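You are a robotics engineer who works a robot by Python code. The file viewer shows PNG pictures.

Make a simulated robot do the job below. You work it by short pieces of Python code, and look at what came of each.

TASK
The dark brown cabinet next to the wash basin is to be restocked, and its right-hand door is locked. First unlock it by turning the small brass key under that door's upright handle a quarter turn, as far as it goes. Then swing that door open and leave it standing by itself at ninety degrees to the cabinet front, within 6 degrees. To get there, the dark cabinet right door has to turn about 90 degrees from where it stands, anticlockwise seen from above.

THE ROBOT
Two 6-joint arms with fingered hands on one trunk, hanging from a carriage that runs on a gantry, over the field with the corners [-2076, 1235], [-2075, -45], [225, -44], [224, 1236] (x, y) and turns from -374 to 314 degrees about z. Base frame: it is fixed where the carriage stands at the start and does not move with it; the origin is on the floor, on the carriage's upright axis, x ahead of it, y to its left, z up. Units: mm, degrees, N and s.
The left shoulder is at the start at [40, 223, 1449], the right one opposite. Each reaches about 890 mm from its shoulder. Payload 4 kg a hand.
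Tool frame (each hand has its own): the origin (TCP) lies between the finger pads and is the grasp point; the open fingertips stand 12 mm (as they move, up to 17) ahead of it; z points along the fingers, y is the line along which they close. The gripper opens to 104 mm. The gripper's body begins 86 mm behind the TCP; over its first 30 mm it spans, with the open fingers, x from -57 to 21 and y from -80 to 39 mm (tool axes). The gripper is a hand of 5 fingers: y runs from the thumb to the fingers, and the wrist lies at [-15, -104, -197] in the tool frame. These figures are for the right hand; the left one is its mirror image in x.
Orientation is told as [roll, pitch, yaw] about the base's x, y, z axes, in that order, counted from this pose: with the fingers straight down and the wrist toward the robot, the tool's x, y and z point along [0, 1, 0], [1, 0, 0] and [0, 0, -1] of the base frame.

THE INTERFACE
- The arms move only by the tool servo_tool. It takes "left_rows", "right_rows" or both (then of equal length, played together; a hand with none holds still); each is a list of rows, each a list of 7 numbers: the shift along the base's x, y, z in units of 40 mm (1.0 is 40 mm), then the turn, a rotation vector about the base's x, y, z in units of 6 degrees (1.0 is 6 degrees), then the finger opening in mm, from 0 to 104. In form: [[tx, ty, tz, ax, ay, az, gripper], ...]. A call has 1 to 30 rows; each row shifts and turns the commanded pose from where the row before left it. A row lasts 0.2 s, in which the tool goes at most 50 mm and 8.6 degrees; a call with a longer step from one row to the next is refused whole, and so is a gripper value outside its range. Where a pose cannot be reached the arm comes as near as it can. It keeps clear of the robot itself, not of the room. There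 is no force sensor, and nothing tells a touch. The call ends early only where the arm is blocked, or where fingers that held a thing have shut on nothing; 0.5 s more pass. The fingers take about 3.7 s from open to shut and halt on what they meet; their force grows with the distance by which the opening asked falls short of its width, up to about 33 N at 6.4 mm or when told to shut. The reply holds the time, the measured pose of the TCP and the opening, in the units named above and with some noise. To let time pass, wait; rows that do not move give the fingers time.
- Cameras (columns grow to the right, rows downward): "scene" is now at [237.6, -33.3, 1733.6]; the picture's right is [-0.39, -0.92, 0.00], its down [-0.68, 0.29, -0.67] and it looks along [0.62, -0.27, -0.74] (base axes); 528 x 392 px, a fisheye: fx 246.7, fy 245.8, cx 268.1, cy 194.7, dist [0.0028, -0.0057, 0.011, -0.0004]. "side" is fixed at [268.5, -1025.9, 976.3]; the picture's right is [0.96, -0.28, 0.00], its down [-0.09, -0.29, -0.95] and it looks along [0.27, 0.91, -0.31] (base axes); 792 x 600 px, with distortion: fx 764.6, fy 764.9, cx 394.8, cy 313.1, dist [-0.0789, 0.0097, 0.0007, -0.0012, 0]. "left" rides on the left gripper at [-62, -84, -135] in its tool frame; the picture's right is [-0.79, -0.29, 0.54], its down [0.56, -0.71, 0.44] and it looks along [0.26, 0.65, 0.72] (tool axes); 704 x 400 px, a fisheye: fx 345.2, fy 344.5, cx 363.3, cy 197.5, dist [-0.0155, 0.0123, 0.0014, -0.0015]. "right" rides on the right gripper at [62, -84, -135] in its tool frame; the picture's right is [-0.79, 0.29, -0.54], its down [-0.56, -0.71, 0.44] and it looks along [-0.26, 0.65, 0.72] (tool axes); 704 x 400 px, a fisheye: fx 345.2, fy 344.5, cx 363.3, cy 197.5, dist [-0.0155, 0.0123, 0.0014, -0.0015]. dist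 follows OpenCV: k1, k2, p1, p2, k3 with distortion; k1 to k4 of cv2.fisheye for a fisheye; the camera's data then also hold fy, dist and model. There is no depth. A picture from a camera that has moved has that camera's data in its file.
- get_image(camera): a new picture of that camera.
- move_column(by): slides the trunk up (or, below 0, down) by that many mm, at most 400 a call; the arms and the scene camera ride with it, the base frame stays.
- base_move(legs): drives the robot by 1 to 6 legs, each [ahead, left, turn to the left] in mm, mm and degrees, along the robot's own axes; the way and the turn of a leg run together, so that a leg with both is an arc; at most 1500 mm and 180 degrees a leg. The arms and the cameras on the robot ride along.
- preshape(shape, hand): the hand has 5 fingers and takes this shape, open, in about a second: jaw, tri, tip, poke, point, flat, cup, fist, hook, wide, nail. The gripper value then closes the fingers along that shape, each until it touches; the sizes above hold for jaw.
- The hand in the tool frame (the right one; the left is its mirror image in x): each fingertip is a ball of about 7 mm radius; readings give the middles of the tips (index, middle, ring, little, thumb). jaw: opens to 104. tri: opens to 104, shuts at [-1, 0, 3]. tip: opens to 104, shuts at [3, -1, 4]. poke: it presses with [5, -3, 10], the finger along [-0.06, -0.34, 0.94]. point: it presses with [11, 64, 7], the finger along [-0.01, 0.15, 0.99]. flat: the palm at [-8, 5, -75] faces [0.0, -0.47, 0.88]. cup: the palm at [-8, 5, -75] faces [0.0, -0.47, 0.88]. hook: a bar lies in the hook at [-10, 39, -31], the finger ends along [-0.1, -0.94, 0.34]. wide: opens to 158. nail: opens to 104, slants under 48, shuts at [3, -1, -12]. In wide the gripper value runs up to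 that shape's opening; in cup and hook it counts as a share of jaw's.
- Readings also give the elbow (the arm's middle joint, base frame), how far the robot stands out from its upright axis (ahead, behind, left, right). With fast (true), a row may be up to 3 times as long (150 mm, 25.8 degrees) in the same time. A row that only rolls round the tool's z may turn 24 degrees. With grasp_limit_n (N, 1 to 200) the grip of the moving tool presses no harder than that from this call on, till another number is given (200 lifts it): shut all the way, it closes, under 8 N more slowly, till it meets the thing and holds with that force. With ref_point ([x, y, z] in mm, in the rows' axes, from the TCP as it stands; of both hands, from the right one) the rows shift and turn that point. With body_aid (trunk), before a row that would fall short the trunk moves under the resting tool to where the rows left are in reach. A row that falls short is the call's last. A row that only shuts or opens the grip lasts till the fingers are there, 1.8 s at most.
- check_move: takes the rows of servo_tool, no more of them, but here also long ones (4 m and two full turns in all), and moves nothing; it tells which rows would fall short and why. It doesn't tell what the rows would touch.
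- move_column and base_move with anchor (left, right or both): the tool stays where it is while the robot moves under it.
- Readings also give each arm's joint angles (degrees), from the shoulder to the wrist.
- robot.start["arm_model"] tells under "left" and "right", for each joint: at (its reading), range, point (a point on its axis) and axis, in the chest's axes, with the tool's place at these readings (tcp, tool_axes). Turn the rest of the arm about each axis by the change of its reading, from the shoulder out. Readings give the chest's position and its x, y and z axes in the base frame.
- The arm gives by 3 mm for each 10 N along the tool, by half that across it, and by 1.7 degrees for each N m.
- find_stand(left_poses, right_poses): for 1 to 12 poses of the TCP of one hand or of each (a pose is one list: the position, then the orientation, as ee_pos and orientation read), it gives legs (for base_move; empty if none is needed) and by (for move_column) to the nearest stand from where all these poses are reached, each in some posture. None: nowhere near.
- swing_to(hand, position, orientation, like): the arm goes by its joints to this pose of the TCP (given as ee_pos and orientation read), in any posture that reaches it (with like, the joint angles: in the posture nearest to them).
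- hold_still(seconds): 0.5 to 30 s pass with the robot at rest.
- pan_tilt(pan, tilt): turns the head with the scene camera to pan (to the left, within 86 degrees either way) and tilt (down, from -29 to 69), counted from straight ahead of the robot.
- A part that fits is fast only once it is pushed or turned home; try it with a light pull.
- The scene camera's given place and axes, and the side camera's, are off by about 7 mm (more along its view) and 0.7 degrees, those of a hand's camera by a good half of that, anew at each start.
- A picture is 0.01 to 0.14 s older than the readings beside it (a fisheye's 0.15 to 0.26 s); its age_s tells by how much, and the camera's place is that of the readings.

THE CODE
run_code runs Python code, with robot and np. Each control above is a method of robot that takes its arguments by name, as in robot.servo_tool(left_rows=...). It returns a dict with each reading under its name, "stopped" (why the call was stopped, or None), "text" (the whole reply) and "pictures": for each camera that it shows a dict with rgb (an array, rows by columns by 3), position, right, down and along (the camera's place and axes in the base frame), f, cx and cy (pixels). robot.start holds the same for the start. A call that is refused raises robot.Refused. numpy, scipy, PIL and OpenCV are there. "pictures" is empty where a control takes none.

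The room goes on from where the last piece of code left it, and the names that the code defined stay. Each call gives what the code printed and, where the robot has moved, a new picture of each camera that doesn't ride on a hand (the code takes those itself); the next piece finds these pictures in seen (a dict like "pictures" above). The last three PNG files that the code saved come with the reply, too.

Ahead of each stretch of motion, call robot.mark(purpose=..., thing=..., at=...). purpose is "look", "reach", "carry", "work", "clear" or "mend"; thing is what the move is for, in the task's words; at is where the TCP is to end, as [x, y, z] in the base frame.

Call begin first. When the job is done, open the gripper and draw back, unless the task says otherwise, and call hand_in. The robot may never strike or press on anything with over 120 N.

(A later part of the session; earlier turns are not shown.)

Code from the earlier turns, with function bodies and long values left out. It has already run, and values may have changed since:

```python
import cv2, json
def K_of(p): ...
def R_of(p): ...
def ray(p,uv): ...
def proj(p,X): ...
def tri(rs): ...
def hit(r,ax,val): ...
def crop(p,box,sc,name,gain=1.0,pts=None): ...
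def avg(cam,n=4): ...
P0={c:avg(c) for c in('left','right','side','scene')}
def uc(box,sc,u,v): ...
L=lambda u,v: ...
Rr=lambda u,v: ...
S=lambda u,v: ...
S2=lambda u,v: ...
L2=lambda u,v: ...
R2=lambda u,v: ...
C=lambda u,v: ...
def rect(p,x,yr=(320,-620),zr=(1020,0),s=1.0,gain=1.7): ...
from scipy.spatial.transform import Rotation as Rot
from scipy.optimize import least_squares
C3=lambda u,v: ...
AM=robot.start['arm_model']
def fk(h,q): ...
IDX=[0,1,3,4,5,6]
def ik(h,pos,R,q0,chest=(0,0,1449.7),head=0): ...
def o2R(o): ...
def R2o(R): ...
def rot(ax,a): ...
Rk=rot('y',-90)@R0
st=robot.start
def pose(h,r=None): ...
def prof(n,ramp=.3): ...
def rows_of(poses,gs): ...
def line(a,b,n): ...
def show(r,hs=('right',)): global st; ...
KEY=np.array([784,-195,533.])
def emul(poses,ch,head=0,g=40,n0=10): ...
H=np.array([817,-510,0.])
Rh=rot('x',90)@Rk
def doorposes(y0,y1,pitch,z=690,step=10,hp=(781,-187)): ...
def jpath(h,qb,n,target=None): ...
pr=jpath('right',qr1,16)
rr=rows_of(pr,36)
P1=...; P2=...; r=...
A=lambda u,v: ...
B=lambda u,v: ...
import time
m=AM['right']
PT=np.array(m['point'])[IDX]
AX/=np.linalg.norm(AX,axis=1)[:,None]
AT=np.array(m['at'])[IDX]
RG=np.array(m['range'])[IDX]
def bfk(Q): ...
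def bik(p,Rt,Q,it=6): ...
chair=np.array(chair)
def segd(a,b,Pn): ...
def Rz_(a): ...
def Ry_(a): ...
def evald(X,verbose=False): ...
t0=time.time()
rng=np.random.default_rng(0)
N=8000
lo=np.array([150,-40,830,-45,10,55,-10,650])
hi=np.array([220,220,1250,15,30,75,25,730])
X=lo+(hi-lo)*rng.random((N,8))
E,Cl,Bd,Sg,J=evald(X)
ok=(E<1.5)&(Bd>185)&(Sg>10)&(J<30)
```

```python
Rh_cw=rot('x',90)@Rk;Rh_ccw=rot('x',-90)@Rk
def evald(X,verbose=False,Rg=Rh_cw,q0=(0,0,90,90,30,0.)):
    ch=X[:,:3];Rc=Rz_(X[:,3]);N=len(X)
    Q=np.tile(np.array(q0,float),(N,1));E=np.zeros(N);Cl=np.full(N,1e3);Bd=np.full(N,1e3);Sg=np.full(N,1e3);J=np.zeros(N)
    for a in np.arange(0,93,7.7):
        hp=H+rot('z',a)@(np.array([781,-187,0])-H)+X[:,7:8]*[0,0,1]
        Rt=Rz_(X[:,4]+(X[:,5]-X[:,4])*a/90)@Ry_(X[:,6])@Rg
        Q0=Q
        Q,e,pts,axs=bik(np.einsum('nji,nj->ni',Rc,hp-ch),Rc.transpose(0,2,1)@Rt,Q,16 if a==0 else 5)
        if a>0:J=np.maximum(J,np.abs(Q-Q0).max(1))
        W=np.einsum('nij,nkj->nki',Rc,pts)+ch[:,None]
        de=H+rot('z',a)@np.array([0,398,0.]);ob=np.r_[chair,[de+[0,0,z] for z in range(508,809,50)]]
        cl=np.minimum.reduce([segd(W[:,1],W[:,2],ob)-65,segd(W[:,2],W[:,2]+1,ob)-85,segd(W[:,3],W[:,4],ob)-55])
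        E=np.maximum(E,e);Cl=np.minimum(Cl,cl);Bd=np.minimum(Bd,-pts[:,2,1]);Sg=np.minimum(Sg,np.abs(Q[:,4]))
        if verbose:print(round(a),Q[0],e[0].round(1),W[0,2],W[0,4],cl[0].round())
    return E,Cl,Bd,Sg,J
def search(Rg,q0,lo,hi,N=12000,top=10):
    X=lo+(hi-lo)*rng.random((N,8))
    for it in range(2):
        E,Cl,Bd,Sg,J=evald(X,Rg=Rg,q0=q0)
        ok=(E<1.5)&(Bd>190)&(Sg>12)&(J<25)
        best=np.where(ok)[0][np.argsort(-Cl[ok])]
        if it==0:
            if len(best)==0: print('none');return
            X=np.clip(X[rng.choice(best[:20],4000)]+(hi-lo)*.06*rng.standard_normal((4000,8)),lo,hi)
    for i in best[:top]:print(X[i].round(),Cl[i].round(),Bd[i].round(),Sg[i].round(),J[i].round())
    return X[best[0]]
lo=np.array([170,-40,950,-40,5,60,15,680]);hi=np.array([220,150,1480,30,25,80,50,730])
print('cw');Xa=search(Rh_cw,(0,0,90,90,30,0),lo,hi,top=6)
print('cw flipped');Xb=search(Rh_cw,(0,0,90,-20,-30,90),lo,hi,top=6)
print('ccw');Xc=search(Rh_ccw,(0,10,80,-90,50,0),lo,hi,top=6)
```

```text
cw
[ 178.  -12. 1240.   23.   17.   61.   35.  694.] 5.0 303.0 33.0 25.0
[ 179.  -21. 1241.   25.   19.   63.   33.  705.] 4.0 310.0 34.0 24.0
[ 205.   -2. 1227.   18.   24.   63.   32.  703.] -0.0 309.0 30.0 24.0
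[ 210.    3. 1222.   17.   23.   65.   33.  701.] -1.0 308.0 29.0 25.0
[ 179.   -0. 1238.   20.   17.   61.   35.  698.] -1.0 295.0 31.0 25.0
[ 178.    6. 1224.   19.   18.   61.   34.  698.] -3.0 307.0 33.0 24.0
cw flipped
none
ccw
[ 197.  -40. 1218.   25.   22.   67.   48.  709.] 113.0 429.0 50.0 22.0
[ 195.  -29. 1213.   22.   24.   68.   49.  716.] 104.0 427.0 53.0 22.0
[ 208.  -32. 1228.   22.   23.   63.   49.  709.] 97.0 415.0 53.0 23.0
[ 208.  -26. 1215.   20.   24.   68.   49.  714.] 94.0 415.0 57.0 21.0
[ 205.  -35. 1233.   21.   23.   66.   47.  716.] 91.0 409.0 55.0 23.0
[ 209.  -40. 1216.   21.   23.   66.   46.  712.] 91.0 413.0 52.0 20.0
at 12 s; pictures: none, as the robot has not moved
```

```python
def evald(X,verbose=False,Rg=Rh_cw,q0=(0,0,90,90,30,0.),a0=0,a1=92):
    ch=X[:,:3];Rc=Rz_(X[:,3]);N=len(X)
    Q=np.tile(np.array(q0,float),(N,1));E=np.zeros(N);Cl=np.full(N,1e3);Bd=np.full(N,1e3);Sg=np.full(N,1e3);J=np.zeros(N)
    for a in np.linspace(a0,a1,int((a1-a0)/7.6)+1):
        hp=H+rot('z',a)@(np.array([781,-187,0])-H)+X[:,7:8]*[0,0,1]
        Rt=Rz_(X[:,4]+(X[:,5]-X[:,4])*a/90)@Ry_(X[:,6])@Rg
        Q0=Q
        Q,e,pts,axs=bik(np.einsum('nji,nj->ni',Rc,hp-ch),Rc.transpose(0,2,1)@Rt,Q,16 if a==a0 else 5)
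        if a>a0:J=np.maximum(J,np.abs(Q-Q0).max(1))
        W=np.einsum('nij,nkj->nki',Rc,pts)+ch[:,None]
        de=H+rot('z',a)@np.array([0,398,0.]);ob=np.r_[chair,[de+[0,0,z] for z in range(508,809,50)]]
        cl=np.minimum.reduce([segd(W[:,1],W[:,2],ob)-65,segd(W[:,2],W[:,2]+1,ob)-85,segd(W[:,3],W[:,4],ob)-55])
        E=np.maximum(E,e);Cl=np.minimum(Cl,cl);Bd=np.minimum(Bd,-pts[:,2,1]);Sg=np.minimum(Sg,np.abs(Q[:,4]))
        if verbose:print(round(a),Q[0],e[0].round(1),W[0,2],W[0,4],cl[0].round())
    return E,Cl,Bd,Sg,J
def cem(lo,hi,its=7,N=1200,**kw):
    lo=np.array(lo,float);hi=np.array(hi,float)
    X=lo+(hi-lo)*rng.random((3*N,8))
    for it in range(its):
        E,Cl,Bd,Sg,J=evald(X,**kw)
        sc=np.minimum(Cl,90)-5*E-2*np.maximum(0,190-Bd)-5*np.maximum(0,12-Sg)-3*np.maximum(0,J-28)
        b=np.argsort(-sc)[:40];xb=X[b[0]].copy();res=[v[b[0]].round() for v in(sc,E,Cl,Bd,Sg,J)]
        X=np.clip(X[rng.choice(b,N)]+rng.multivariate_normal(np.zeros(8),np.cov(X[b].T)*.6,N),lo,hi);X[0]=xb
    print(xb.round(),res);return xb
t0=time.time()
x1=cem([150,-40,830,-60,10,58,-10,650],[220,320,1100,-10,30,75,25,730]);evald(x1[None],True)
x2=cem([150,-40,1100,-20,10,58,20,680],[220,150,1480,20,30,75,55,730]);evald(x2[None],True)
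x3=cem([150,40,1000,-1,5,60,0,680],[220,150,1480,1,30,75,50,730],Rg=Rh_ccw,q0=(0,10,80,-90,50,0));evald(x3[None],True,Rg=Rh_ccw,q0=(0,10,80,-90,50,0))
print(time.time()-t0)
```

```text
[ 220.   90. 1100.  -10.   10.   58.   14.  726.] [np.float64(-27.0), np.float64(0.0), np.float64(-21.0), np.float64(191.0), np.float64(21.0), np.float64(30.0)]
0 [ -0.9  -5.4 103.7 139.6  29.3 -64.2] 0.0 [ 250.8 -109.3  757. ] [ 571.1 -118.   760.7] 191.0
8 [ -7.6   1.1 110.  150.2  27.8 -68. ] 0.0 [ 204.4 -140.5  755. ] [ 524.  -140.8  760.7] 186.0
15 [-13.6   9.8 115.  157.8  26.5 -66.9] 0.0 [ 160.8 -185.5  763.3] [ 479.3 -169.6  760.7] 181.0
23 [-19.4  20.5 118.8 160.8  24.7 -59.7] 0.0 [ 122.6 -241.6  785.9] [ 437.9 -203.9  760.7] 116.0
31 [-25.3  32.5 121.7 157.   22.5 -45.3] 0.0 [  93.5 -301.9  824.6] [ 400.5 -243.5  760.7] 55.0
38 [-31.8  44.4 123.8 144.1  21.1 -23.1] 0.0 [  76.6 -355.7  875.2] [ 367.7 -287.6  760.7] 4.0
46 [-39.3  54.5 124.1 122.3  21.5   4.9] 0.0 [  70.5 -394.6  926.1] [ 340.1 -335.9  760.7] -5.0
54 [-46.7  61.9 120.9  96.6  24.5  34.2] 0.0 [  72.3 -418.8  967.1] [ 318.2 -387.6  760.7] -3.0
61 [-52.   66.6 113.4  73.1  29.6  60.3] 0.0 [  78.4 -432.3  992.2] [ 302.5 -442.   760.7] -9.0
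69 [-51.   65.5 101.3  47.2  33.9  86.5] 0.0 [  76.1 -429.2  986.8] [ 293.2 -498.4  760.7] -8.0
77 [-41.9  60.5  83.8  17.9  42.3 113.7] 0.0 [  79.5 -415.9  953.8] [ 290.6 -555.8  760.7] -16.0
84 [-27.1  56.1  62.7  -4.6  56.9 131.6] 0.0 [ 111.7 -407.6  915.6] [ 294.8 -613.5  760.7] -21.0
92 [ -3.2  51.9  32.8 -26.3  78.3 139.2] 0.0 [ 191.7 -406.6  886.5] [ 305.9 -670.7  760.7] 25.0
[ 218.    1. 1307.   20.   28.   65.   52.  727.] [np.float64(68.0), np.float64(0.0), np.float64(68.0), np.float64(323.0), np.float64(24.0), np.float64(28.0)]
0 [ -8.7  16.8  92.7 153.1  51.1 -65.6] 0.0 [ 346.2 -295.4  976.6] [ 613.9 -156.3  872. ] 163.0
8 [-16.3  18.7  98.9 154.   49.1 -65.1] 0.0 [ 309.8 -320.   985.5] [ 569.7 -173.4  872. ] 150.0
15 [-23.7  21.6 103.8 154.5  46.3 -63.1] 0.0 [ 278.5 -348.2 1001.7] [ 527.4 -196.1  872. ] 112.0
23 [-31.1  25.3 107.4 153.8  42.9 -59.3] 0.0 [ 254.  -379.  1024.8] [ 487.8 -224.3  872. ] 82.0
31 [-38.2  29.8 109.7 151.5  39.  -53.2] 0.0 [ 237.3 -410.1 1053.4] [ 451.5 -257.6  872. ] 68.0
38 [-45.   34.5 110.7 146.6  35.1 -44.7] 0.0 [ 228.4 -439.  1084.8] [ 419.3 -295.4  872. ] 69.0
46 [-51.2  39.  110.5 138.5  31.5 -33.6] 0.0 [ 225.7 -462.9 1115.9] [ 391.7 -337.4  872. ] 84.0
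54 [-56.8  42.6 108.8 126.9  28.4 -19.9] 0.0 [ 226.1 -480.3 1142.7] [ 369.2 -382.8  872. ] 104.0
61 [-61.   44.8 105.3 111.2  26.   -3.5] 0.0 [ 225.8 -490.5 1162.2] [ 352.3 -431.   872. ] 100.0
69 [-63.5  45.1  99.4  90.3  24.5  16.7] 0.0 [ 221.7 -493.3 1171.3] [ 341.3 -481.3  872. ] 87.0
77 [-63.   43.5  89.3  62.4  25.4  42.7] 0.0 [ 214.7 -488.5 1166.7] [ 336.3 -532.9  872. ] 75.0
84 [-59.1  42.2  74.   35.2  32.1  68.2] 0.0 [ 217.9 -481.3 1150.1] [ 337.7 -585.   872. ] 71.0
92 [-51.2  41.9  54.3  15.7  43.6  85.6] 0.0 [ 238.8 -472.3 1122.7] [ 345.3 -636.8  872. ] 73.0
[ 202.   42. 1005.    1.   30.   75.   49.  726.] [np.float64(-34.0), np.float64(12.0), np.float64(24.0), np.float64(372.0), np.float64(86.0), np.float64(19.0)]
0 [  34.2   25.6   73.  -104.5   98.2   52.2] 0.0 [ 445.  -326.7  765.8] [ 731.7 -336.   885.5] 197.0
8 [ 28.7  29.4  80.3 -98.8 100.1  52.7] 0.0 [ 416.1 -347.7  757.1] [ 698.9 -346.7  885.5] 197.0
15 [ 23.2  34.4  86.1 -92.3 100.8  51.9] 0.0 [ 385.5 -373.5  756.5] [ 667.8 -362.3  885.5] 197.0
23 [ 17.4  40.7  90.3 -85.2 100.4  49.3] 0.0 [ 353.1 -403.7  765.6] [ 638.9 -382.6  885.5] 188.0
31 [ 10.9  48.3  93.  -77.5  99.   44.5] 0.0 [ 319.9 -436.6  786.6] [ 613.  -407.3  885.5] 139.0
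38 [  3.3  57.4  94.1 -69.3  96.6  36.9] 0.0 [ 288.  -469.7  822. ] [ 590.6 -435.9  885.5] 86.0
46 [ -6.7  68.5  93.7 -59.8  93.1  25.9] 0.0 [ 262.6 -500.2  876.5] [ 572.2 -468.   885.5] 37.0
54 [-23.9  85.1  92.1 -45.   85.7   8.7] 6.4 [ 263.3 -523.   966.3] [ 563.5 -498.2  883.6] 28.0
61 [-20.8  82.6  83.7 -48.8  97.2   2.5] 11.6 [ 260.3 -521.4  953.5] [ 563.  -540.5  880.2] 24.0
69 [-21.6  84.   75.9 -50.3 104.1  -6.7] 10.8 [ 262.6 -522.4  961.1] [ 558.2 -581.   880.4] 26.0
77 [-27.   88.4  69.  -49.  107.  -17.9] 3.3 [ 270.2 -524.   983.2] [ 551.1 -617.   883.8] 37.0
84 [-46.2 100.2  58.9 -37.  106.2 -36.2] 0.0 [ 312.7 -518.2 1026.1] [ 555.1 -657.7  885.5] 90.0
92 [-64.  109.1  43.7 -25.9 110.7 -53.2] 11.4 [ 361.9 -504.2 1027.7] [ 570.7 -696.5  893.2] 135.0
17.975568532943726
at 12 s; pictures: none, as the robot has not moved
```

```python
for hd,pm in((25,40),(35,40),(45,40),(35,30),(50,25)):
    x2=cem([190,-38,1100,hd-1,5,62,15,680],[218,150,1480,hd,15,75,pm,715],its=5,N=700)
    evald(x2[None],True) if (hd,pm) in((35,40),(50,25)) else None
    for z in(950,1000):
        ch=(x2[0],x2[1],z)
        for sg in (1,-1):
            ps=[(KEY-[60,0,0],Rk),(KEY,Rk)]+[(KEY,rot('x',sg*a)@Rk) for a in range(10,101,10)]+[(KEY-[40,0,0],rot('x',sg*90)@Rk)]
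            print('   key',z,sg,emul(ps,ch,x2[3]))
```

```text
[ 215.  -35. 1293.   25.   11.   69.   40.  715.] [np.float64(41.0), np.float64(0.0), np.float64(41.0), np.float64(265.0), np.float64(29.0), np.float64(28.0)]
   key 950 1 every row is in reach
   key 950 -1 every row is in reach
   key 1000 1 every row is in reach
   key 1000 -1 every row is in reach
[ 192.  -37. 1289.   34.   13.   63.   40.  705.] [np.float64(47.0), np.float64(0.0), np.float64(54.0), np.float64(325.0), np.float64(37.0), np.float64(30.0)]
0 [-11.8  17.2  91.  136.3  64.1 -29.4] 0.0 [ 377.  -303.   960.6] [ 600.9 -121.5  820. ] 162.0
8 [-19.9  17.2  97.7 135.1  61.4 -28.9] 0.0 [ 339.7 -329.1  969.2] [ 553.8 -142.6  820. ] 157.0
15 [-27.8  17.8 102.8 133.3  57.9 -27.1] 0.0 [ 306.5 -356.2  984.8] [ 509.1 -169.7  820. ] 122.0
23 [-35.5  19.  106.3 130.7  53.7 -23.7] 0.0 [ 278.9 -383.4 1006.3] [ 467.6 -202.3  820. ] 89.0
31 [-42.8  20.7 108.3 126.7  49.3 -18.4] 0.0 [ 257.7 -409.6 1032. ] [ 430.  -240.2  820. ] 69.0
38 [-49.5  22.7 108.7 120.6  45.  -11. ] 0.0 [ 243.1 -432.9 1059.5] [ 396.8 -282.7  819.9] 65.0
46 [-55.3  24.6 107.3 112.   41.1  -1.2] 0.0 [ 233.9 -451.8 1085.7] [ 368.9 -329.4  819.9] 69.0
54 [-59.9  26.1 104.  100.4  38.1  11.3] 0.0 [ 228.4 -465.3 1107.5] [ 346.5 -379.5  819.9] 78.0
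61 [-63.   27.   98.3  85.6  36.6  26.5] 0.0 [ 225.3 -473.3 1122.2] [ 330.2 -432.4  819.9] 71.0
69 [-64.   27.5  89.6  68.4  37.6  44.1] 0.1 [ 225.5 -476.6 1127.6] [ 320.4 -487.2  819.9] 58.0
77 [-62.7  28.1  77.2  51.2  42.1  62. ] 0.0 [ 231.8 -476.3 1122.4] [ 317.1 -543.1  819.9] 54.0
84 [-58.1  29.   60.2  35.9  50.5  78.1] 0.0 [ 247.7 -471.  1104. ] [ 320.5 -599.4  819.9] 58.0
92 [-45.5  29.6  30.2  19.8  66.5  93.3] 0.0 [ 288.5 -446.6 1057.2] [ 330.7 -655.1  819.9] 73.0
   key 950 1 every row is in reach
   key 950 -1 every row is in reach
   key 1000 1 every row is in reach
   key 1000 -1 every row is in reach
[ 190.  -34. 1258.   44.    6.   62.   39.  695.] [np.float64(-423.0), np.float64(87.0), np.float64(39.0), np.float64(359.0), np.float64(46.0), np.float64(38.0)]
   key 950 1 every row is in reach
   key 950 -1 every row is in reach
   key 1000 1 every row is in reach
   key 1000 -1 every row is in reach
[ 192.  -38. 1228.   34.    9.   65.   30.  685.] [np.float64(-150.0), np.float64(28.0), np.float64(19.0), np.float64(308.0), np.float64(42.0), np.float64(38.0)]
   key 950 1 every row is in reach
   key 950 -1 every row is in reach
   key 1000 1 every row is in reach
   key 1000 -1 every row is in reach
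[ 190.  -38. 1173.   49.   12.   62.   24.  692.] [np.float64(-941.0), np.float64(183.0), np.float64(1.0), np.float64(339.0), np.float64(59.0), np.float64(37.0)]
0 [-32.2  33.6 111.6 136.9  84.5  -2.4] 0.0 [ 447.3 -373.2  914.4] [ 576.7 -124.7  758.2] 186.0
8 [-39.8  31.2 116.7 131.8  81.6  -0.8] 0.0 [ 413.2 -394.2  927.6] [ 529.9 -147.6  758.2] 181.0
15 [-47.6  28.5 120.2 125.8  77.3   2. ] 0.0 [ 378.1 -413.7  946.8] [ 485.6 -176.5  758.2] 152.0
23 [-55.2  25.7 121.9 118.8  72.1   6.3] 0.0 [ 344.4 -430.2  971.4] [ 444.6 -210.9  758.2] 115.0
31 [-62.3  23.1 121.7 110.8  66.7  12.6] 0.0 [ 314.5 -442.8  999.4] [ 407.7 -250.5  758.2] 88.0
38 [-64.   21.  119.9 101.7  62.   20.8] 47.2 [ 299.6 -442.2 1005.1] [ 397.9 -268.4  751.8] 77.0
46 [-64.   19.9 117.   91.8  59.3  30.8] 104.9 [ 293.5 -439.7 1004. ] [ 399.  -283.8  742. ] 72.0
54 [-64.   19.6 112.4  81.7  58.7  42. ] 151.4 [ 292.1 -439.1 1003.8] [ 401.4 -307.9  730.2] 48.0
61 [-64.   19.9 105.4  72.1  60.1  53.5] 179.9 [ 293.9 -439.8 1004.1] [ 402.  -343.8  716.1] 16.0
69 [-64.   20.5  95.2  63.   63.   65. ] 182.8 [ 296.6 -441.  1004.6] [ 396.4 -396.5  701.7] 2.0
77 [-64.   20.7  80.2  53.9  67.6  77. ] 150.1 [ 297.9 -441.5 1004.8] [ 377.8 -473.1  695. ] 22.0
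84 [-64.   20.6  57.4  44.2  75.8  90.6] 65.3 [ 297.7 -441.4 1004.7] [ 337.7 -583.   719.7] 68.0
92 [-41.6  20.8  20.   31.  103.6 115.2] 182.7 [ 353.9 -377.5  912.6] [ 381.2 -593.   678. ] 1.0
   key 950 1 every row is in reach
   key 950 -1 every row is in reach
   key 1000 1 every row is in reach
   key 1000 -1 every row is in reach
at 12 s; pictures: scene, side
```

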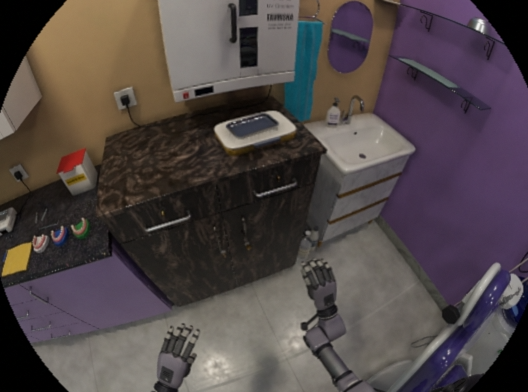

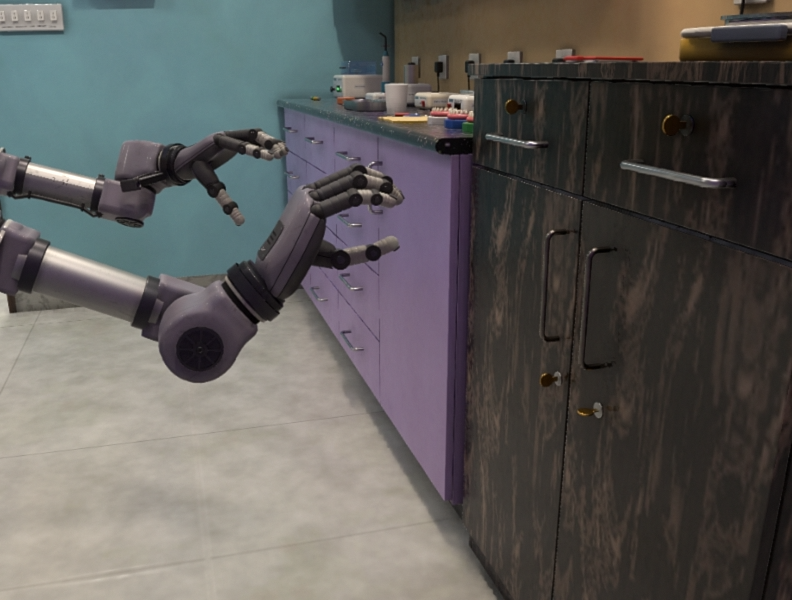

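```python
for X_ in ([205,-30,1335,28,14,63,46,722],[205,-30,1345,30,14,62,48,725],[200,-30,1330,32,14,62,45,722]):
    print(X_);evald(np.array([X_],float),True)
for z in(930,960,990):
    for d in(70,0):
        q,e,pts=ik('right',KEY-[d,0,0],Rk,[-10,5,0,70,20,70,0],(203,-30,z),30);print(z,d,q,round(e,1),pts[3],pts[5])
    q0=q
    for sg in(1,-1):
        q=q0
        for a in range(0,101,10):
            q,e,pts=ik('right',KEY,rot('x',sg*a)@Rk,q,(203,-30,z),30)
            if a in(50,100): print('   ',sg*a,q,round(e,1),pts[3],pts[5])
```

```text
[205, -30, 1335, 28, 14, 63, 46, 722]
0 [ -6.7  12.   84.6 136.2  58.9 -39.3] 0.0 [ 370.7 -275.7  997.3] [ 612.4 -121.5  853.5] 155.0
8 [-14.8  12.6  91.8 136.2  56.1 -40. ] 0.0 [ 330.1 -300.8 1002.6] [ 565.3 -141.6  853.5] 150.0
15 [-22.7  13.8  97.4 135.9  52.6 -39.2] 0.0 [ 294.6 -328.1 1015.1] [ 520.5 -167.6  853.5] 140.0
23 [-30.2  15.9 101.4 134.8  48.4 -36.9] 0.0 [ 265.4 -357.1 1033.7] [ 478.8 -199.3  853.5] 108.0
31 [-37.3  18.6 103.8 132.5  43.9 -32.6] 0.0 [ 243.5 -386.4 1057.2] [ 441.  -236.2  853.5] 88.0
38 [-43.7  21.7 104.8 128.1  39.4 -26. ] 0.0 [ 229.  -414.1 1083.2] [ 407.5 -277.8  853.5] 79.0
46 [-49.5  24.8 104.1 121.   35.1 -16.8] 0.0 [ 220.7 -437.9 1109.1] [ 379.1 -323.5  853.5] 82.0
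54 [-54.1  27.4 101.8 110.   31.4  -4.5] 0.0 [ 216.6 -456.  1131.6] [ 356.3 -372.7  853.5] 93.0
61 [-57.4  29.1  97.3  94.3  28.8  11.8] 0.0 [ 214.  -467.  1147.6] [ 339.5 -424.7  853.5] 83.0
69 [-58.8  29.5  89.6  72.7  28.5  32.8] 0.0 [ 212.5 -470.7 1153.9] [ 328.9 -478.7  853.5] 68.0
77 [-57.5  29.8  77.3  49.1  32.7  56.1] 0.0 [ 217.5 -469.9 1149.2] [ 324.9 -533.9  853.5] 60.0
84 [-53.1  30.8  60.5  30.   41.8  75.1] 0.0 [ 235.2 -466.3 1133.6] [ 327.6 -589.5  853.4] 64.0
92 [-42.   31.8  33.7  13.3  57.5  89.6] 0.0 [ 277.2 -449.5 1097.4] [ 337.  -644.5  853.4] 77.0
[205, -30, 1345, 30, 14, 62, 48, 725]
0 [ -7.2  13.8  84.  138.8  60.7 -39.2] 0.0 [ 381.9 -280.3 1009.7] [ 616.9 -120.3  861.5] 152.0
8 [-15.3  14.1  91.3 138.5  58.2 -39.6] 0.0 [ 342.3 -305.4 1015.2] [ 569.8 -139.9  861.5] 148.0
15 [-23.1  15.1  96.8 137.8  54.8 -38.8] 0.0 [ 307.2 -332.1 1027.6] [ 525.  -165.4  861.5] 143.0
23 [-30.6  16.8 100.8 136.4  50.7 -36.5] 0.0 [ 278.2 -360.1 1046.1] [ 483.2 -196.4  861.5] 118.0
31 [-37.7  19.1 103.2 134.   46.2 -32.5] 0.0 [ 256.1 -388.2 1069.3] [ 445.1 -232.8  861.5] 101.0
38 [-44.2  21.9 104.1 129.7  41.5 -26.3] 0.0 [ 241.3 -414.5 1094.9] [ 411.4 -273.8  861.5] 94.0
46 [-49.9  24.6 103.4 122.9  37.1 -17.7] 0.0 [ 232.6 -437.1 1120.3] [ 382.7 -319.   861.5] 98.0
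54 [-54.6  27.  101.1 112.8  33.2  -6.3] 0.0 [ 228.  -454.4 1142.5] [ 359.5 -367.7  861.5] 109.0
61 [-57.9  28.5  96.8  98.2  30.2   8.6] 0.0 [ 225.4 -465.3 1158.6] [ 342.2 -419.2  861.5] 95.0
69 [-59.3  29.   89.5  78.3  29.1  28.1] 0.0 [ 223.6 -469.2 1165.5] [ 331.2 -472.7  861.5] 79.0
77 [-58.3  29.   77.8  54.8  32.1  51. ] 0.0 [ 226.6 -467.7 1161.2] [ 326.7 -527.5  861.5] 70.0
84 [-54.1  29.7  61.1  34.3  40.3  71.3] 0.0 [ 242.  -462.9 1145.2] [ 328.8 -582.7  861.5] 72.0
92 [-43.4  30.5  34.6  16.6  55.4  87.2] 0.0 [ 281.1 -445.4 1109. ] [ 337.6 -637.5  861.5] 85.0
[200, -30, 1330, 32, 14, 62, 45, 722]
0 [ -9.5  15.7  86.7 138.4  61.5 -35.1] 0.0 [ 380.5 -290.1  998.3] [ 610.2 -122.   850.9] 156.0
8 [-17.5  15.9  93.7 137.6  59.  -35. ] 0.0 [ 342.2 -315.5 1005.4] [ 563.2 -142.   850.9] 152.0
15 [-25.3  16.7  99.  136.4  55.6 -33.7] 0.0 [ 308.3 -342.2 1019.2] [ 518.5 -168.   850.9] 140.0
23 [-32.8  18.2 102.7 134.4  51.5 -30.9] 0.0 [ 280.2 -369.5 1039. ] [ 476.9 -199.5  850.9] 111.0
31 [-40.   20.2 104.9 131.1  47.  -26.2] 0.0 [ 258.8 -396.3 1063.1] [ 439.1 -236.3  850.9] 94.0
38 [-46.5  22.5 105.5 125.9  42.6 -19.4] 0.0 [ 244.1 -420.7 1089.2] [ 405.7 -277.7  850.9] 89.0
46 [-52.2  24.8 104.5 118.1  38.4 -10.2] 0.0 [ 235.1 -441.2 1114.5] [ 377.3 -323.3  850.9] 94.0
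54 [-56.7  26.6 101.7 107.1  34.9   1.8] 0.0 [ 229.8 -456.3 1136.1] [ 354.4 -372.4  850.9] 104.0
61 [-59.9  27.7  96.8  92.1  32.6  17.1] 0.0 [ 226.5 -465.3 1151. ] [ 337.5 -424.3  850.9] 89.0
69 [-61.   28.1  88.7  72.9  32.5  36. ] 0.0 [ 225.2 -468.4 1156.6] [ 326.8 -478.1  850.9] 73.0
77 [-59.7  28.4  76.4  52.3  36.4  56.6] 0.0 [ 230.1 -467.2 1151.4] [ 322.7 -533.2  850.9] 65.0
84 [-55.2  29.2  59.3  34.4  44.8  74.7] 0.0 [ 246.3 -461.8 1133.8] [ 325.2 -588.7  850.8] 69.0
92 [-42.8  29.8  29.7  17.   61.2  90.3] 0.0 [ 289.8 -438.7 1090.4] [ 334.4 -643.7  850.8] 82.0
930 70 [-25.    5.2   0.   91.   30.9  67.3 -29.8] 0.0 [ 263.2 -288.7  606.6] [ 516.8 -210.   428.6]
930 0 [-15.7   9.7   0.   83.9  35.3  64.7 -29.8] 0.0 [ 323.9 -284.5  595.3] [ 586.8 -210.   428.6]
    50 [-12.7   3.2   0.   93.3  63.5  67.1 -12.2] 0.0 [ 318.8 -242.7  588.2] [ 586.8 -124.6  454.4]
    100 [-14.2   6.7   0.  111.1 105.5  70.   -1.4] 0.0 [ 322.1 -265.2  591.3] [586.8 -89.6 536.4]
    -50 [-25.   20.5   0.   92.2  21.2  45.7 -57.3] 0.0 [ 315.  -361.8  625.1] [ 586.8 -284.6  477.4]
    -100 [ -36.8   46.5    0.   118.4   95.    16.9 -153.2] 0.0 [ 372.  -478.1  722.3] [ 586.8 -295.2  565.9]
960 70 [-21.6   4.5   0.   81.9  29.1  72.1 -26.5] 0.0 [ 277.6 -275.7  630. ] [ 516.8 -210.   428.6]
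960 0 [-12.2   8.5   0.   74.1  32.5  69.8 -25.7] 0.0 [ 338.  -268.3  621. ] [ 586.8 -210.   428.6]
    50 [-10.1   2.5   0.   84.9  60.7  69.8  -6.5] 0.0 [ 330.1 -231.8  616.3] [ 586.8 -124.6  454.4]
    100 [-13.2   5.5   0.  104.9 102.5  68.3   3.8] 0.0 [ 323.6 -256.2  619.7] [586.8 -89.6 536.4]
    -50 [-21.7  18.    0.   83.4  16.3  50.7 -53.5] 0.0 [ 322.1 -341.7  644.8] [ 586.8 -284.6  477.4]
    -100 [ -32.9   32.4    0.   110.3   54.2   10.2 -123.6] 0.0 [ 326.9 -429.   699.7] [ 586.8 -295.2  565.9]
990 70 [-17.6   4.    0.   71.7  27.6  77.5 -23.3] 0.0 [ 296.1 -261.3  653.7] [ 516.8 -210.   428.6]
990 0 [ -7.8   7.6   0.   62.7  30.1  75.7 -21.6] 0.0 [ 357.8 -250.3  648. ] [ 586.8 -210.   428.6]
    50 [-6.9  2.   0.  75.2 58.3 73.  -0.6] 0.0 [ 345.6 -219.4  645. ] [ 586.8 -124.6  454.4]
    100 [-11.7   4.5   0.   98.2  99.4  67.    9.3] 0.0 [ 328.1 -246.5  648. ] [586.8 -89.6 536.4]
    -50 [-17.9  16.1   0.   73.8  12.5  56.4 -50.9] 0.0 [ 333.6 -321.9  666.1] [ 586.8 -284.6  477.4]
    -100 [-28.3  23.7   0.   95.9   9.1  17.3 -85.5] 0.0 [ 312.3 -384.4  698.3] [ 586.8 -295.2  565.9]
at 12 s; pictures: none, as the robot has not moved
```

```python
def leg_to(x,y,h):
    x0,y0,h0=st['robot x, y, heading'];th=h-h0
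    d=rot('z',-(h0+th/2))@np.array([x-x0,y-y0,0])/np.sinc(np.radians(th)/2/np.pi)
    return [float(d[0]),float(d[1]),float(th)]
robot.mark(purpose='reach',thing='small brass key of the right-hand door',at=[784,-195,533])
lg=leg_to(150,-24,12);print(lg)
r=robot.base_move(legs=[lg]);show(r,('left','right'))
P3={c:avg(c,2) for c in('scene','side','left','right')}; st3=st
print(leg_to(207,-30,30))
```

```text
[148.54107296038765, -38.51084623463861, 11.9]
stopped None t 13.7 chest [149.8, -22.5, 1229.4] [147.0, -22.9, 12.1]
left [510.0, 161.1, 816.2] [0.2, -57.0, -28.1] w 103.7 q [-24.2, 1.6, 0.0, 96.6, -63.2, 44.8, 59.7] elb [31.0, 185.2, 901.4]
right [680.3, -194.3, 832.8] [26.9, -89.7, -14.9] w 35.0 q [-8.7, 1.0, 0.0, 74.1, 1.0, 61.4, 0.4] elb [213.7, -242.5, 884.6]
[53.663816569026736, -28.29206604042037, 17.9]
at 14 s; pictures: scene, side
```

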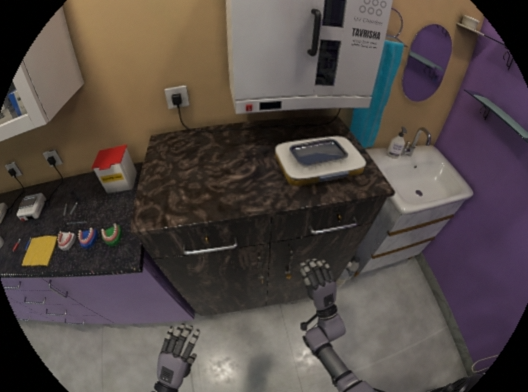

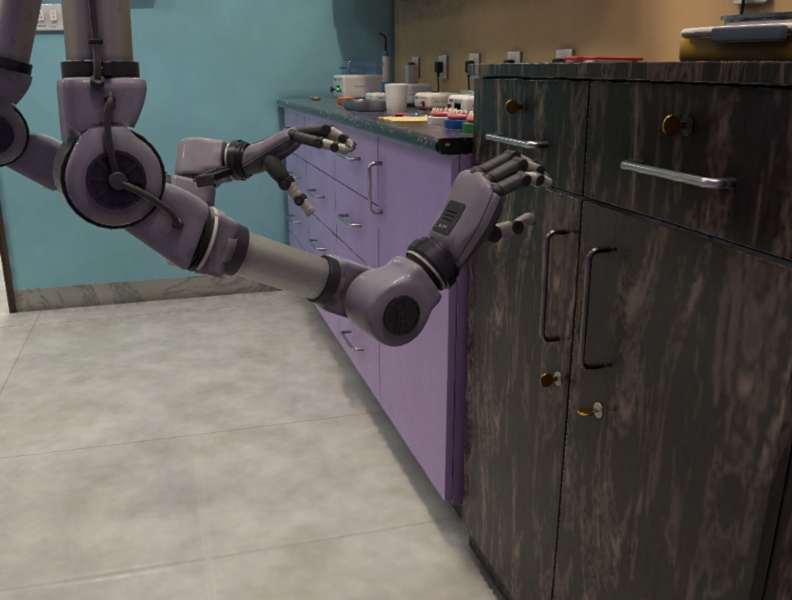

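```python
p,R=pose('right')
q,e,pts=ik('right',p,R,st['right_joint angles'],(207,-30,1229),30);print(q,e,pts[3])
if e<1 and pts[3][1]>-340:
    r=robot.base_move(legs=[leg_to(205,-30,30)],anchor='right');show(r,('left','right'))
    if r['stopped'] is None:
        r=robot.move_column(by=990-r['chest position'][2]);show(r,('left','right'))
        P4={c:avg(c,3) for c in('scene','side','left','right')}; st4=st
        crop(P4['right'],(0,0,704,400),2,'r.png',1.6)
        crop(P4['left'],(0,0,704,400),2,'l.png',1.6)
```

```text
[-31.3   7.7   0.   91.9  23.3  68.3 -17. ] 2.3783311437002064e-13 [ 245.1 -318.5  921.9]
stopped None t 16.8 chest [207.2, -30.5, 1230.2] [209.5, -29.4, 30.0]
left [491.7, 255.7, 814.3] [0.1, -57.1, -10.1] w 103.7 q [-24.2, 1.7, 0.0, 96.5, -63.2, 44.8, 59.7] elb [23.3, 132.9, 904.0]
right [680.5, -194.1, 832.9] [44.7, -89.5, -32.4] w 35.0 q [-31.3, 7.7, 0.0, 91.7, 23.4, 68.4, -16.7] elb [245.9, -318.3, 919.6]
stopped None t 20.3 chest [207.9, -31.2, 989.1] [209.5, -29.3, 30.0]
left [493.2, 256.3, 575.2] [0.1, -57.1, -10.1] w 103.7 q [-24.2, 1.6, 0.0, 96.5, -63.3, 44.8, 59.7] elb [29.6, 134.4, 663.9]
right [681.2, -193.5, 592.8] [43.6, -89.5, -31.4] w 35.0 q [-31.4, 7.8, 0.0, 91.9, 23.4, 68.3, -16.7] elb [244.2, -321.8, 680.1]
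at 20 s; pictures: scene, side, r.png, l.png
```

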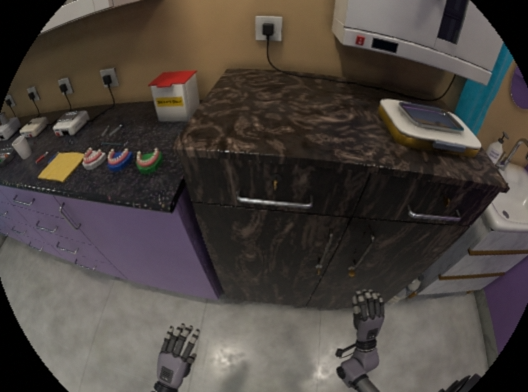

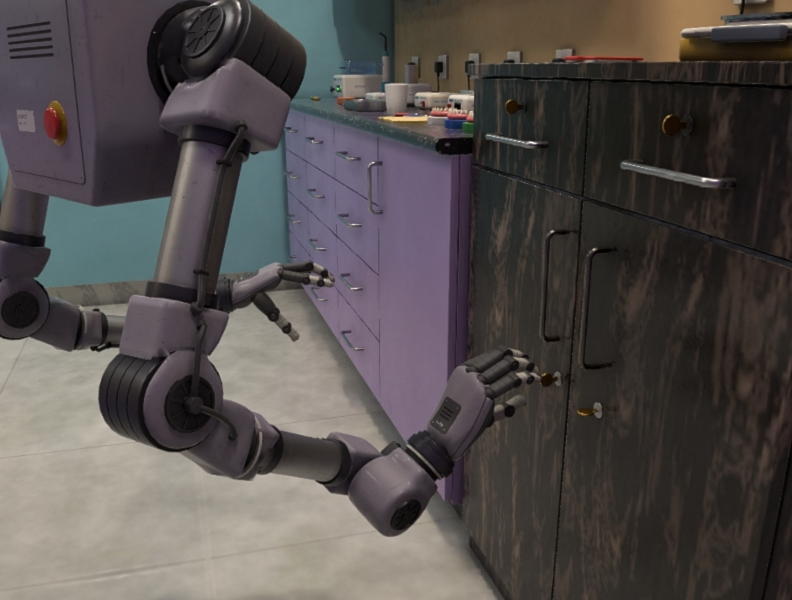

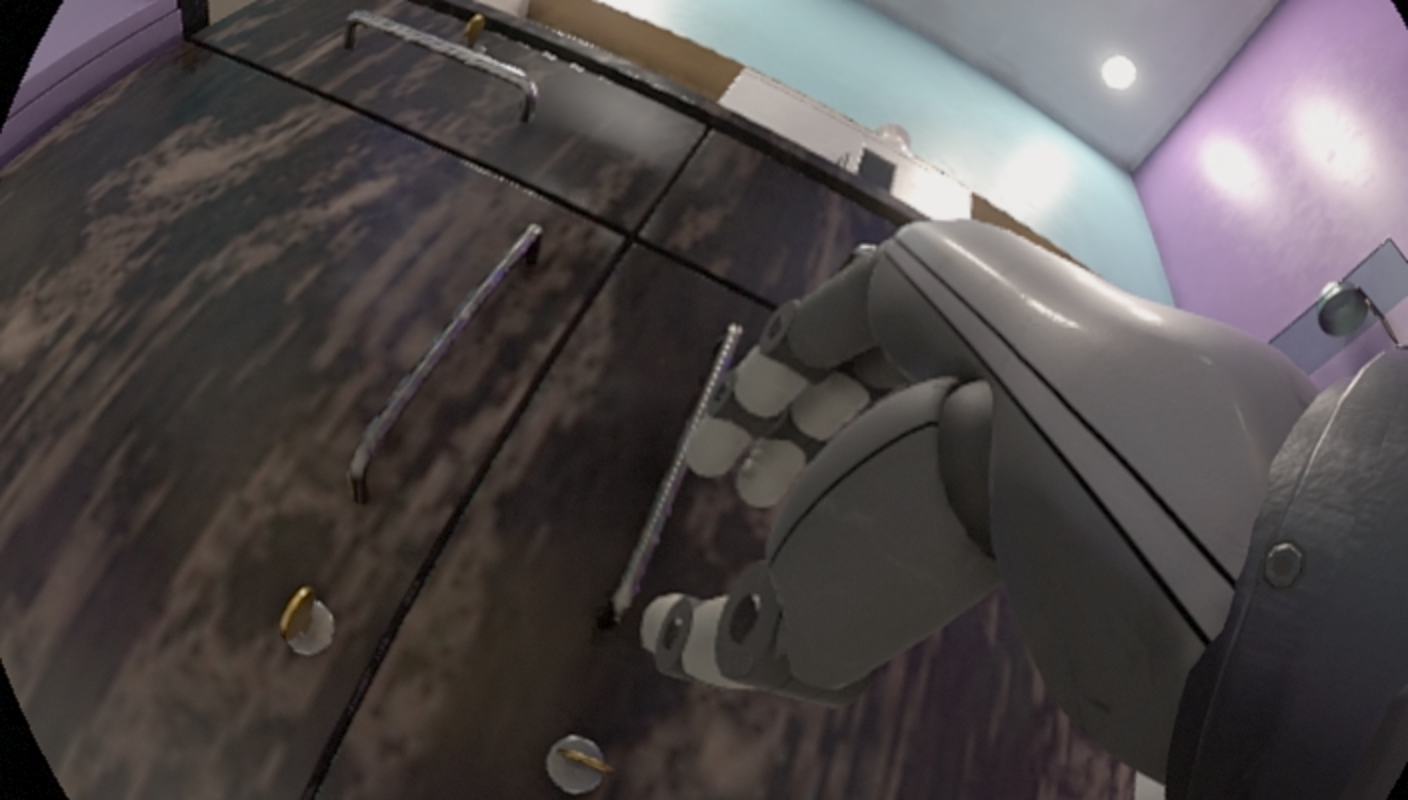

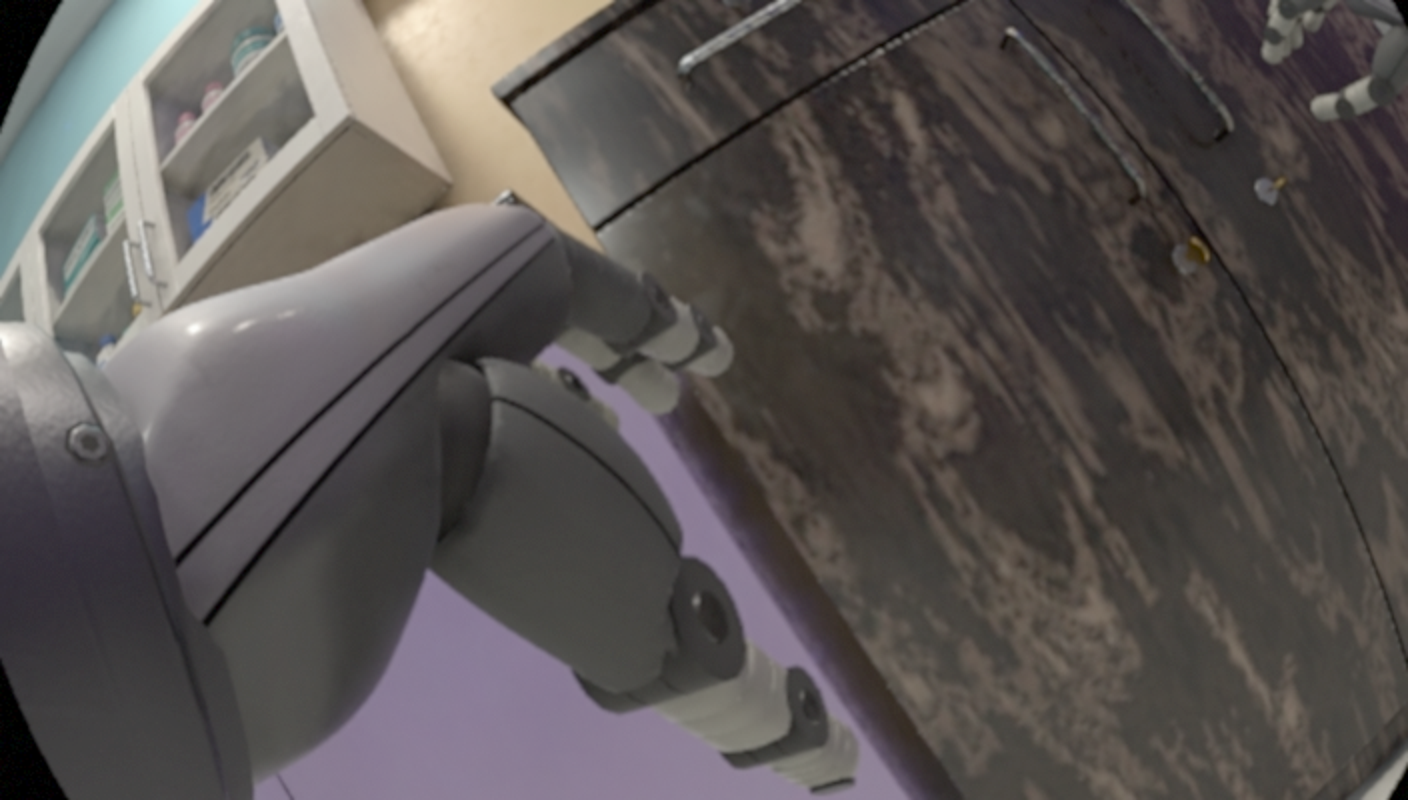

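```python
def gray(a):
    g=cv2.cvtColor(a,cv2.COLOR_RGB2GRAY).astype(np.float32)
    return cv2.GaussianBlur(g,(0,0),1.3)-cv2.GaussianBlur(g,(0,0),12)
ref=gray(rect(P0['side'],808))
views=[('left',P0['left']),('right',P0['right'])]+[(c,Pn[c]) for Pn in(P1,P2,P3,P4) for c in('left','right')]+[('scene',P4['scene']),('scene',P3['scene'])]
obs=[];w=26;sr=16
cs=cv2.cornerMinEigenVal(ref,31)
for vi,(c,p) in enumerate(views):
    g=gray(rect(p,808));n=0
    for v in range(90,930,30):
        for u in range(70,810,30):
            if (300<u<570 and 225<v<550) or (v<190 and(130<u<350 or 480<u<750)): continue
            X=np.array([808,320-u,1020-v]);cor=X+np.array([[0,a,b] for a in(-40,40) for b in(-40,40)])
            us=proj(P0['side'],cor);uv=proj(p,cor);Hh,Ww=p['rgb'].shape[:2]
            if us[:,0].max()>790 or us[:,1].max()>598 or uv.min()<2 or uv[:,0].max()>Ww-2 or uv[:,1].max()>Hh-2: continue
            M=cv2.matchTemplate(g[v-w-sr:v+w+sr+1,u-w-sr:u+w+sr+1],ref[v-w:v+w+1,u-w:u+w+1],cv2.TM_CCOEFF_NORMED)
            j,i=np.unravel_index(M.argmax(),M.shape)
            if M.max()<.8 or min(i,j)<1 or max(i,j)>2*sr-1: continue
            cy_=M[j-1,i]-2*M[j,i]+M[j+1,i]
            if -cy_<.004: continue
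            du=i-sr+.5*(M[j,i-1]-M[j,i+1])/(M[j,i-1]-2*M[j,i]+M[j,i+1]);dv=j-sr+.5*(M[j-1,i]-M[j+1,i])/cy_
            obs.append((vi,proj(P0['side'],X)[0],proj(p,X+[0,-du,-dv])[0]));n+=1
    print(c,n,end='; ')
CN=['left','right','side','scene']
def corr(p,c,x):
    k=CN.index(c)*6;R=R_of(p);q=dict(p);q['position']=p['position']+R@x[k:k+3]
    R2_=R@Rot.from_rotvec(np.radians(x[k+3:k+6])).as_matrix()
    q['right'],q['down'],q['along']=R2_.T;return q
ds=np.array([R_of(P0['side']).T@ray(P0['side'],o[1])[1] for o in obs]);vi_=np.array([o[0] for o in obs]);uv_=np.array([o[2] for o in obs])
extra=[]
def resid(x):
    s_=corr(P0['side'],'side',x);d=ds@R_of(s_).T;n=np.array([1,np.radians(x[25]),0])
    X=s_['position']+d*((np.array([808+x[24],-195,0])-s_['position'])@n/(d@n))[:,None]
    out=[]
    for vi,(c,p) in enumerate(views):
        k=vi_==vi
        q=corr(p,c,x);q['position']=q['position']+x[26+3*vi:29+3*vi]
        if k.any(): out.append(((proj(q,X[k])-uv_[k])/.6).ravel())
    for c,p,Xw,uv,sg in extra: out.append((proj(corr(p,c,x),Xw)[0]-uv)/sg)
    pri=x[:24]/np.array([3,3,4,.4,.4,.4]*2+[6,6,9,.7,.7,.7]*2)
    return np.concatenate(out+[pri,x[26:]/.5])
sol=least_squares(resid,np.zeros(26+3*len(views)),loss='soft_l1');XC=sol.x
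np.set_printoptions(precision=2,suppress=True)
print(XC[:24].reshape(4,6),XC[24:26],np.median(np.abs(sol.fun))*.6)
crop(P4['right'],(240,200,400,400),6,'r.png',1.6)
crop(P4['side'],(460,330,620,440),8,'s.png',1.6)
print(st['right_fingertips'])
```

```text
left 171; right 218; left 90; right 3; left 110; right 21; left 141; right 20; left 189; right 56; scene 110; scene 12; [[-1.96  2.81  1.69  0.06  0.32  0.32]
 [ 2.15 -1.63 -2.9  -0.2   0.11  0.33]
 [ 4.32 -4.28  5.82  0.   -0.15  0.14]
 [-0.34 -6.72  5.25 -0.2   1.49 -0.32]] [-4.39 -0.06] 0.08341262182437248
[[7.8, 24.9, 3.9], [-10.2, 25.4, 4.3], [-28.1, 24.5, 0.1], [-48.8, 25.4, -11.3], [-0.1, -26.3, 2.9]]
at 20 s; pictures: r.png, s.png
```

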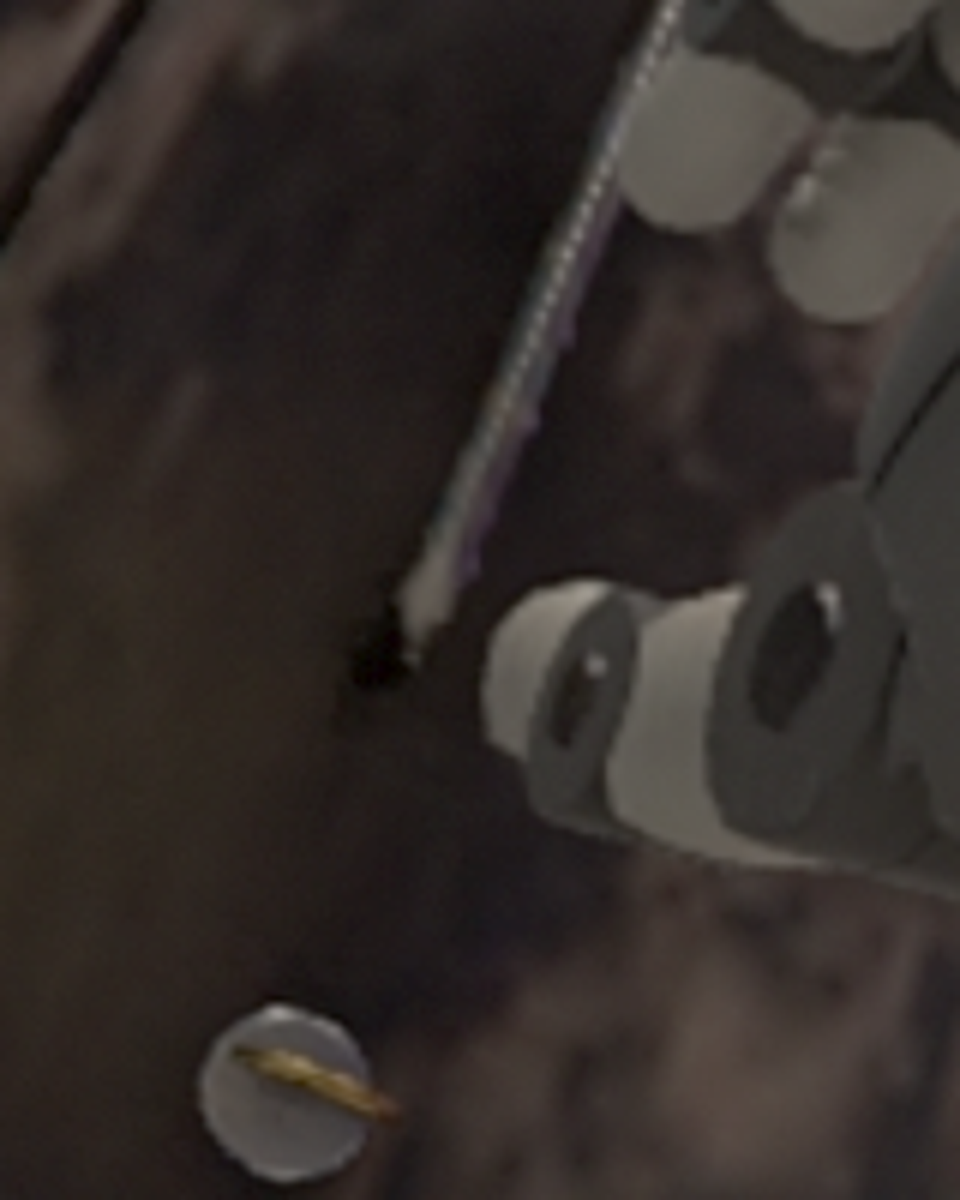

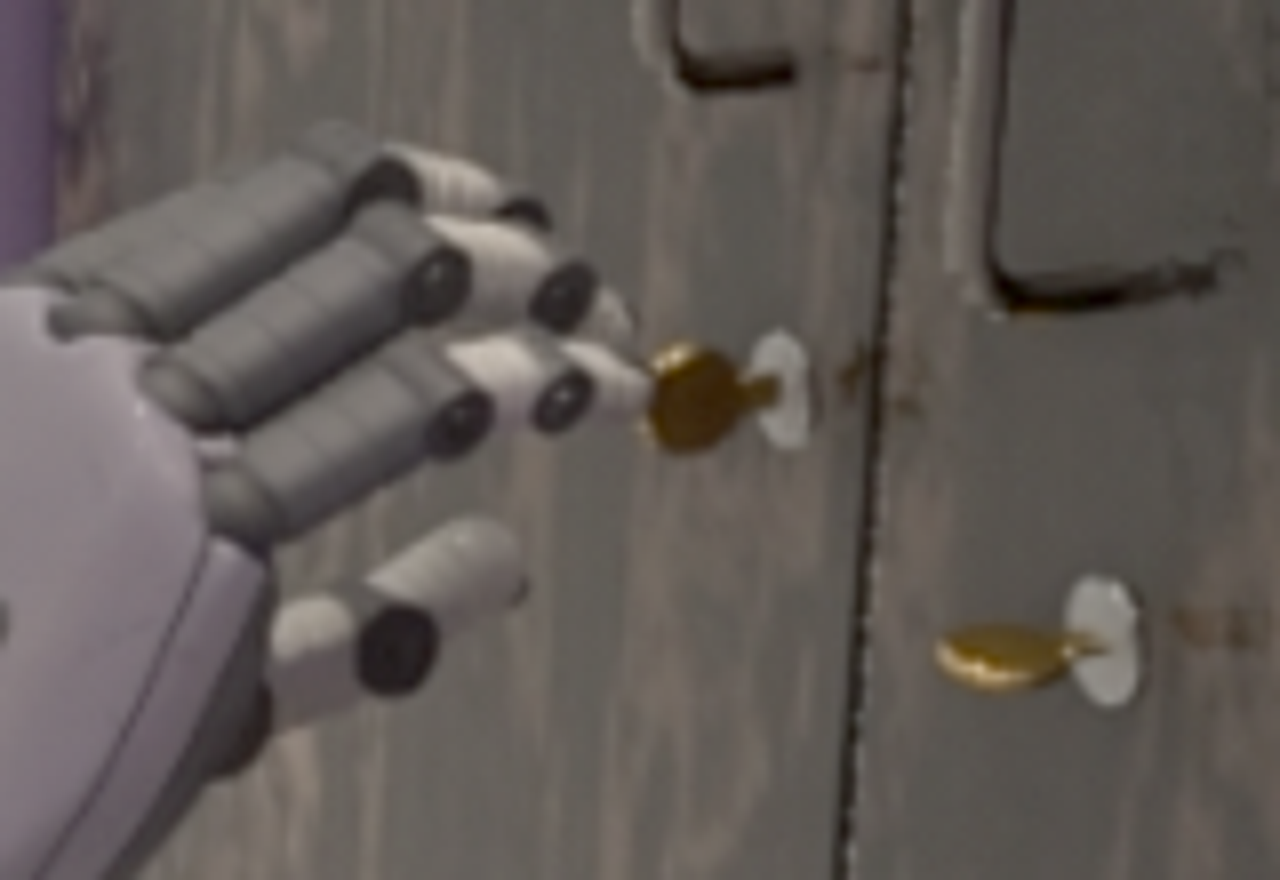

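```python
def cc(Pn,c): return corr(Pn[c],c,XC)
def tipsW(r=None):
    r=r or st;p,R=pose('right',r);return p+np.array(r['right_fingertips'])@R.T
T=tipsW()
print((proj(cc(P4,'right'),T)+.5-[240,200])*6)
print((proj(cc(P4,'side'),T)+.5-[460,330])*8)
print((proj(cc(P4,'left'),T)+.5)*2)
L=lambda u,v:ray(cc(P0,'left'),uc((360,90),6,u,v))
Rr=lambda u,v:ray(cc(P0,'right'),uc((200,0),8,u,v))
S=lambda u,v:ray(cc(P0,'side'),uc((500,200),5,u,v))
S2=lambda u,v:ray(cc(P0,'side'),uc((440,40),2.4,u,v))
R4=lambda u,v:ray(cc(P4,'right'),uc((240,200),6,u,v))
S4=lambda u,v:ray(cc(P4,'side'),uc((460,330),8,u,v))
print('key',tri([L(943,681),Rr(635,672),S4(1003,657),R4(315,1080)]))
print('rose',tri([L(908,628),Rr(665,635),S4(1103,641),R4(287,1093)]))
k=tri([L(943,681),Rr(635,672),S4(1003,657),R4(315,1080)])[0]
print('bow ends',hit(R4(228,1048),0,k[0]),hit(R4(402,1113),0,k[0]))
# upright bar: intersect rays in plan
def plan(rs):
    A_=np.zeros((2,2));b=np.zeros(2)
    for o,d in rs:
        n=np.array([-d[1],d[0]]);n/=np.linalg.norm(n);A_+=np.outer(n,n);b+=n*(n@o[:2])
    X=np.linalg.solve(A_,b);return X,[round(float((d[0]*(X-o[:2])[1]-d[1]*(X-o[:2])[0])/np.linalg.norm(d[:2])),1) for o,d in rs]
hb=plan([S4(982,100),S(432,500),R4(515,385),R4(578,250),L(770,385),Rr(820,270)]);print('bar',hb)
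print('bar z',hit(S4(1060,292),1,hb[0][1]),hit(S(510,247),1,hb[0][1]))
e1=hit(S2(750,1340),0,803.6);print('edge',e1,hit(S2(778,1340),1,e1[1]),'cross',hit(S2(343,380),0,803.6))
```

```text
[[ 687.79  133.83]
 [ 841.43  233.56]
 [1010.92  321.38]
 [1248.    379.57]
 [ 581.25  671.67]]
[[455.92 260.37]
 [527.15 293.84]
 [576.29 341.71]
 [602.3  395.28]
 [462.85 570.37]]
[[1273.39   51.58]
 [1281.88   45.68]
 [1294.69   38.16]
 [1312.17   22.9 ]
 [1323.85  107.47]]
key (array([ 782.45, -198.6 ,  540.26]), [0.7, 0.3, 0.4, 0.4])
rose (array([ 801.59, -198.47,  540.1 ]), [0.4, 0.8, 0.1, 0.5])
bow ends [ 782.45 -188.08  540.02] [ 782.45 -210.    540.75]
bar (array([ 775.98, -188.88]), [-0.3, 0.2, 0.1, 1.0, -1.0, -0.2])
bar z [ 793.36 -188.88  600.76] [ 793.53 -188.88  760.63]
edge [ 803.6  -515.1   468.28] [ 819.39 -515.1   464.22] cross [ 803.6  -116.04  814.02]
at 20 s; pictures: none, as the robot has not moved
```

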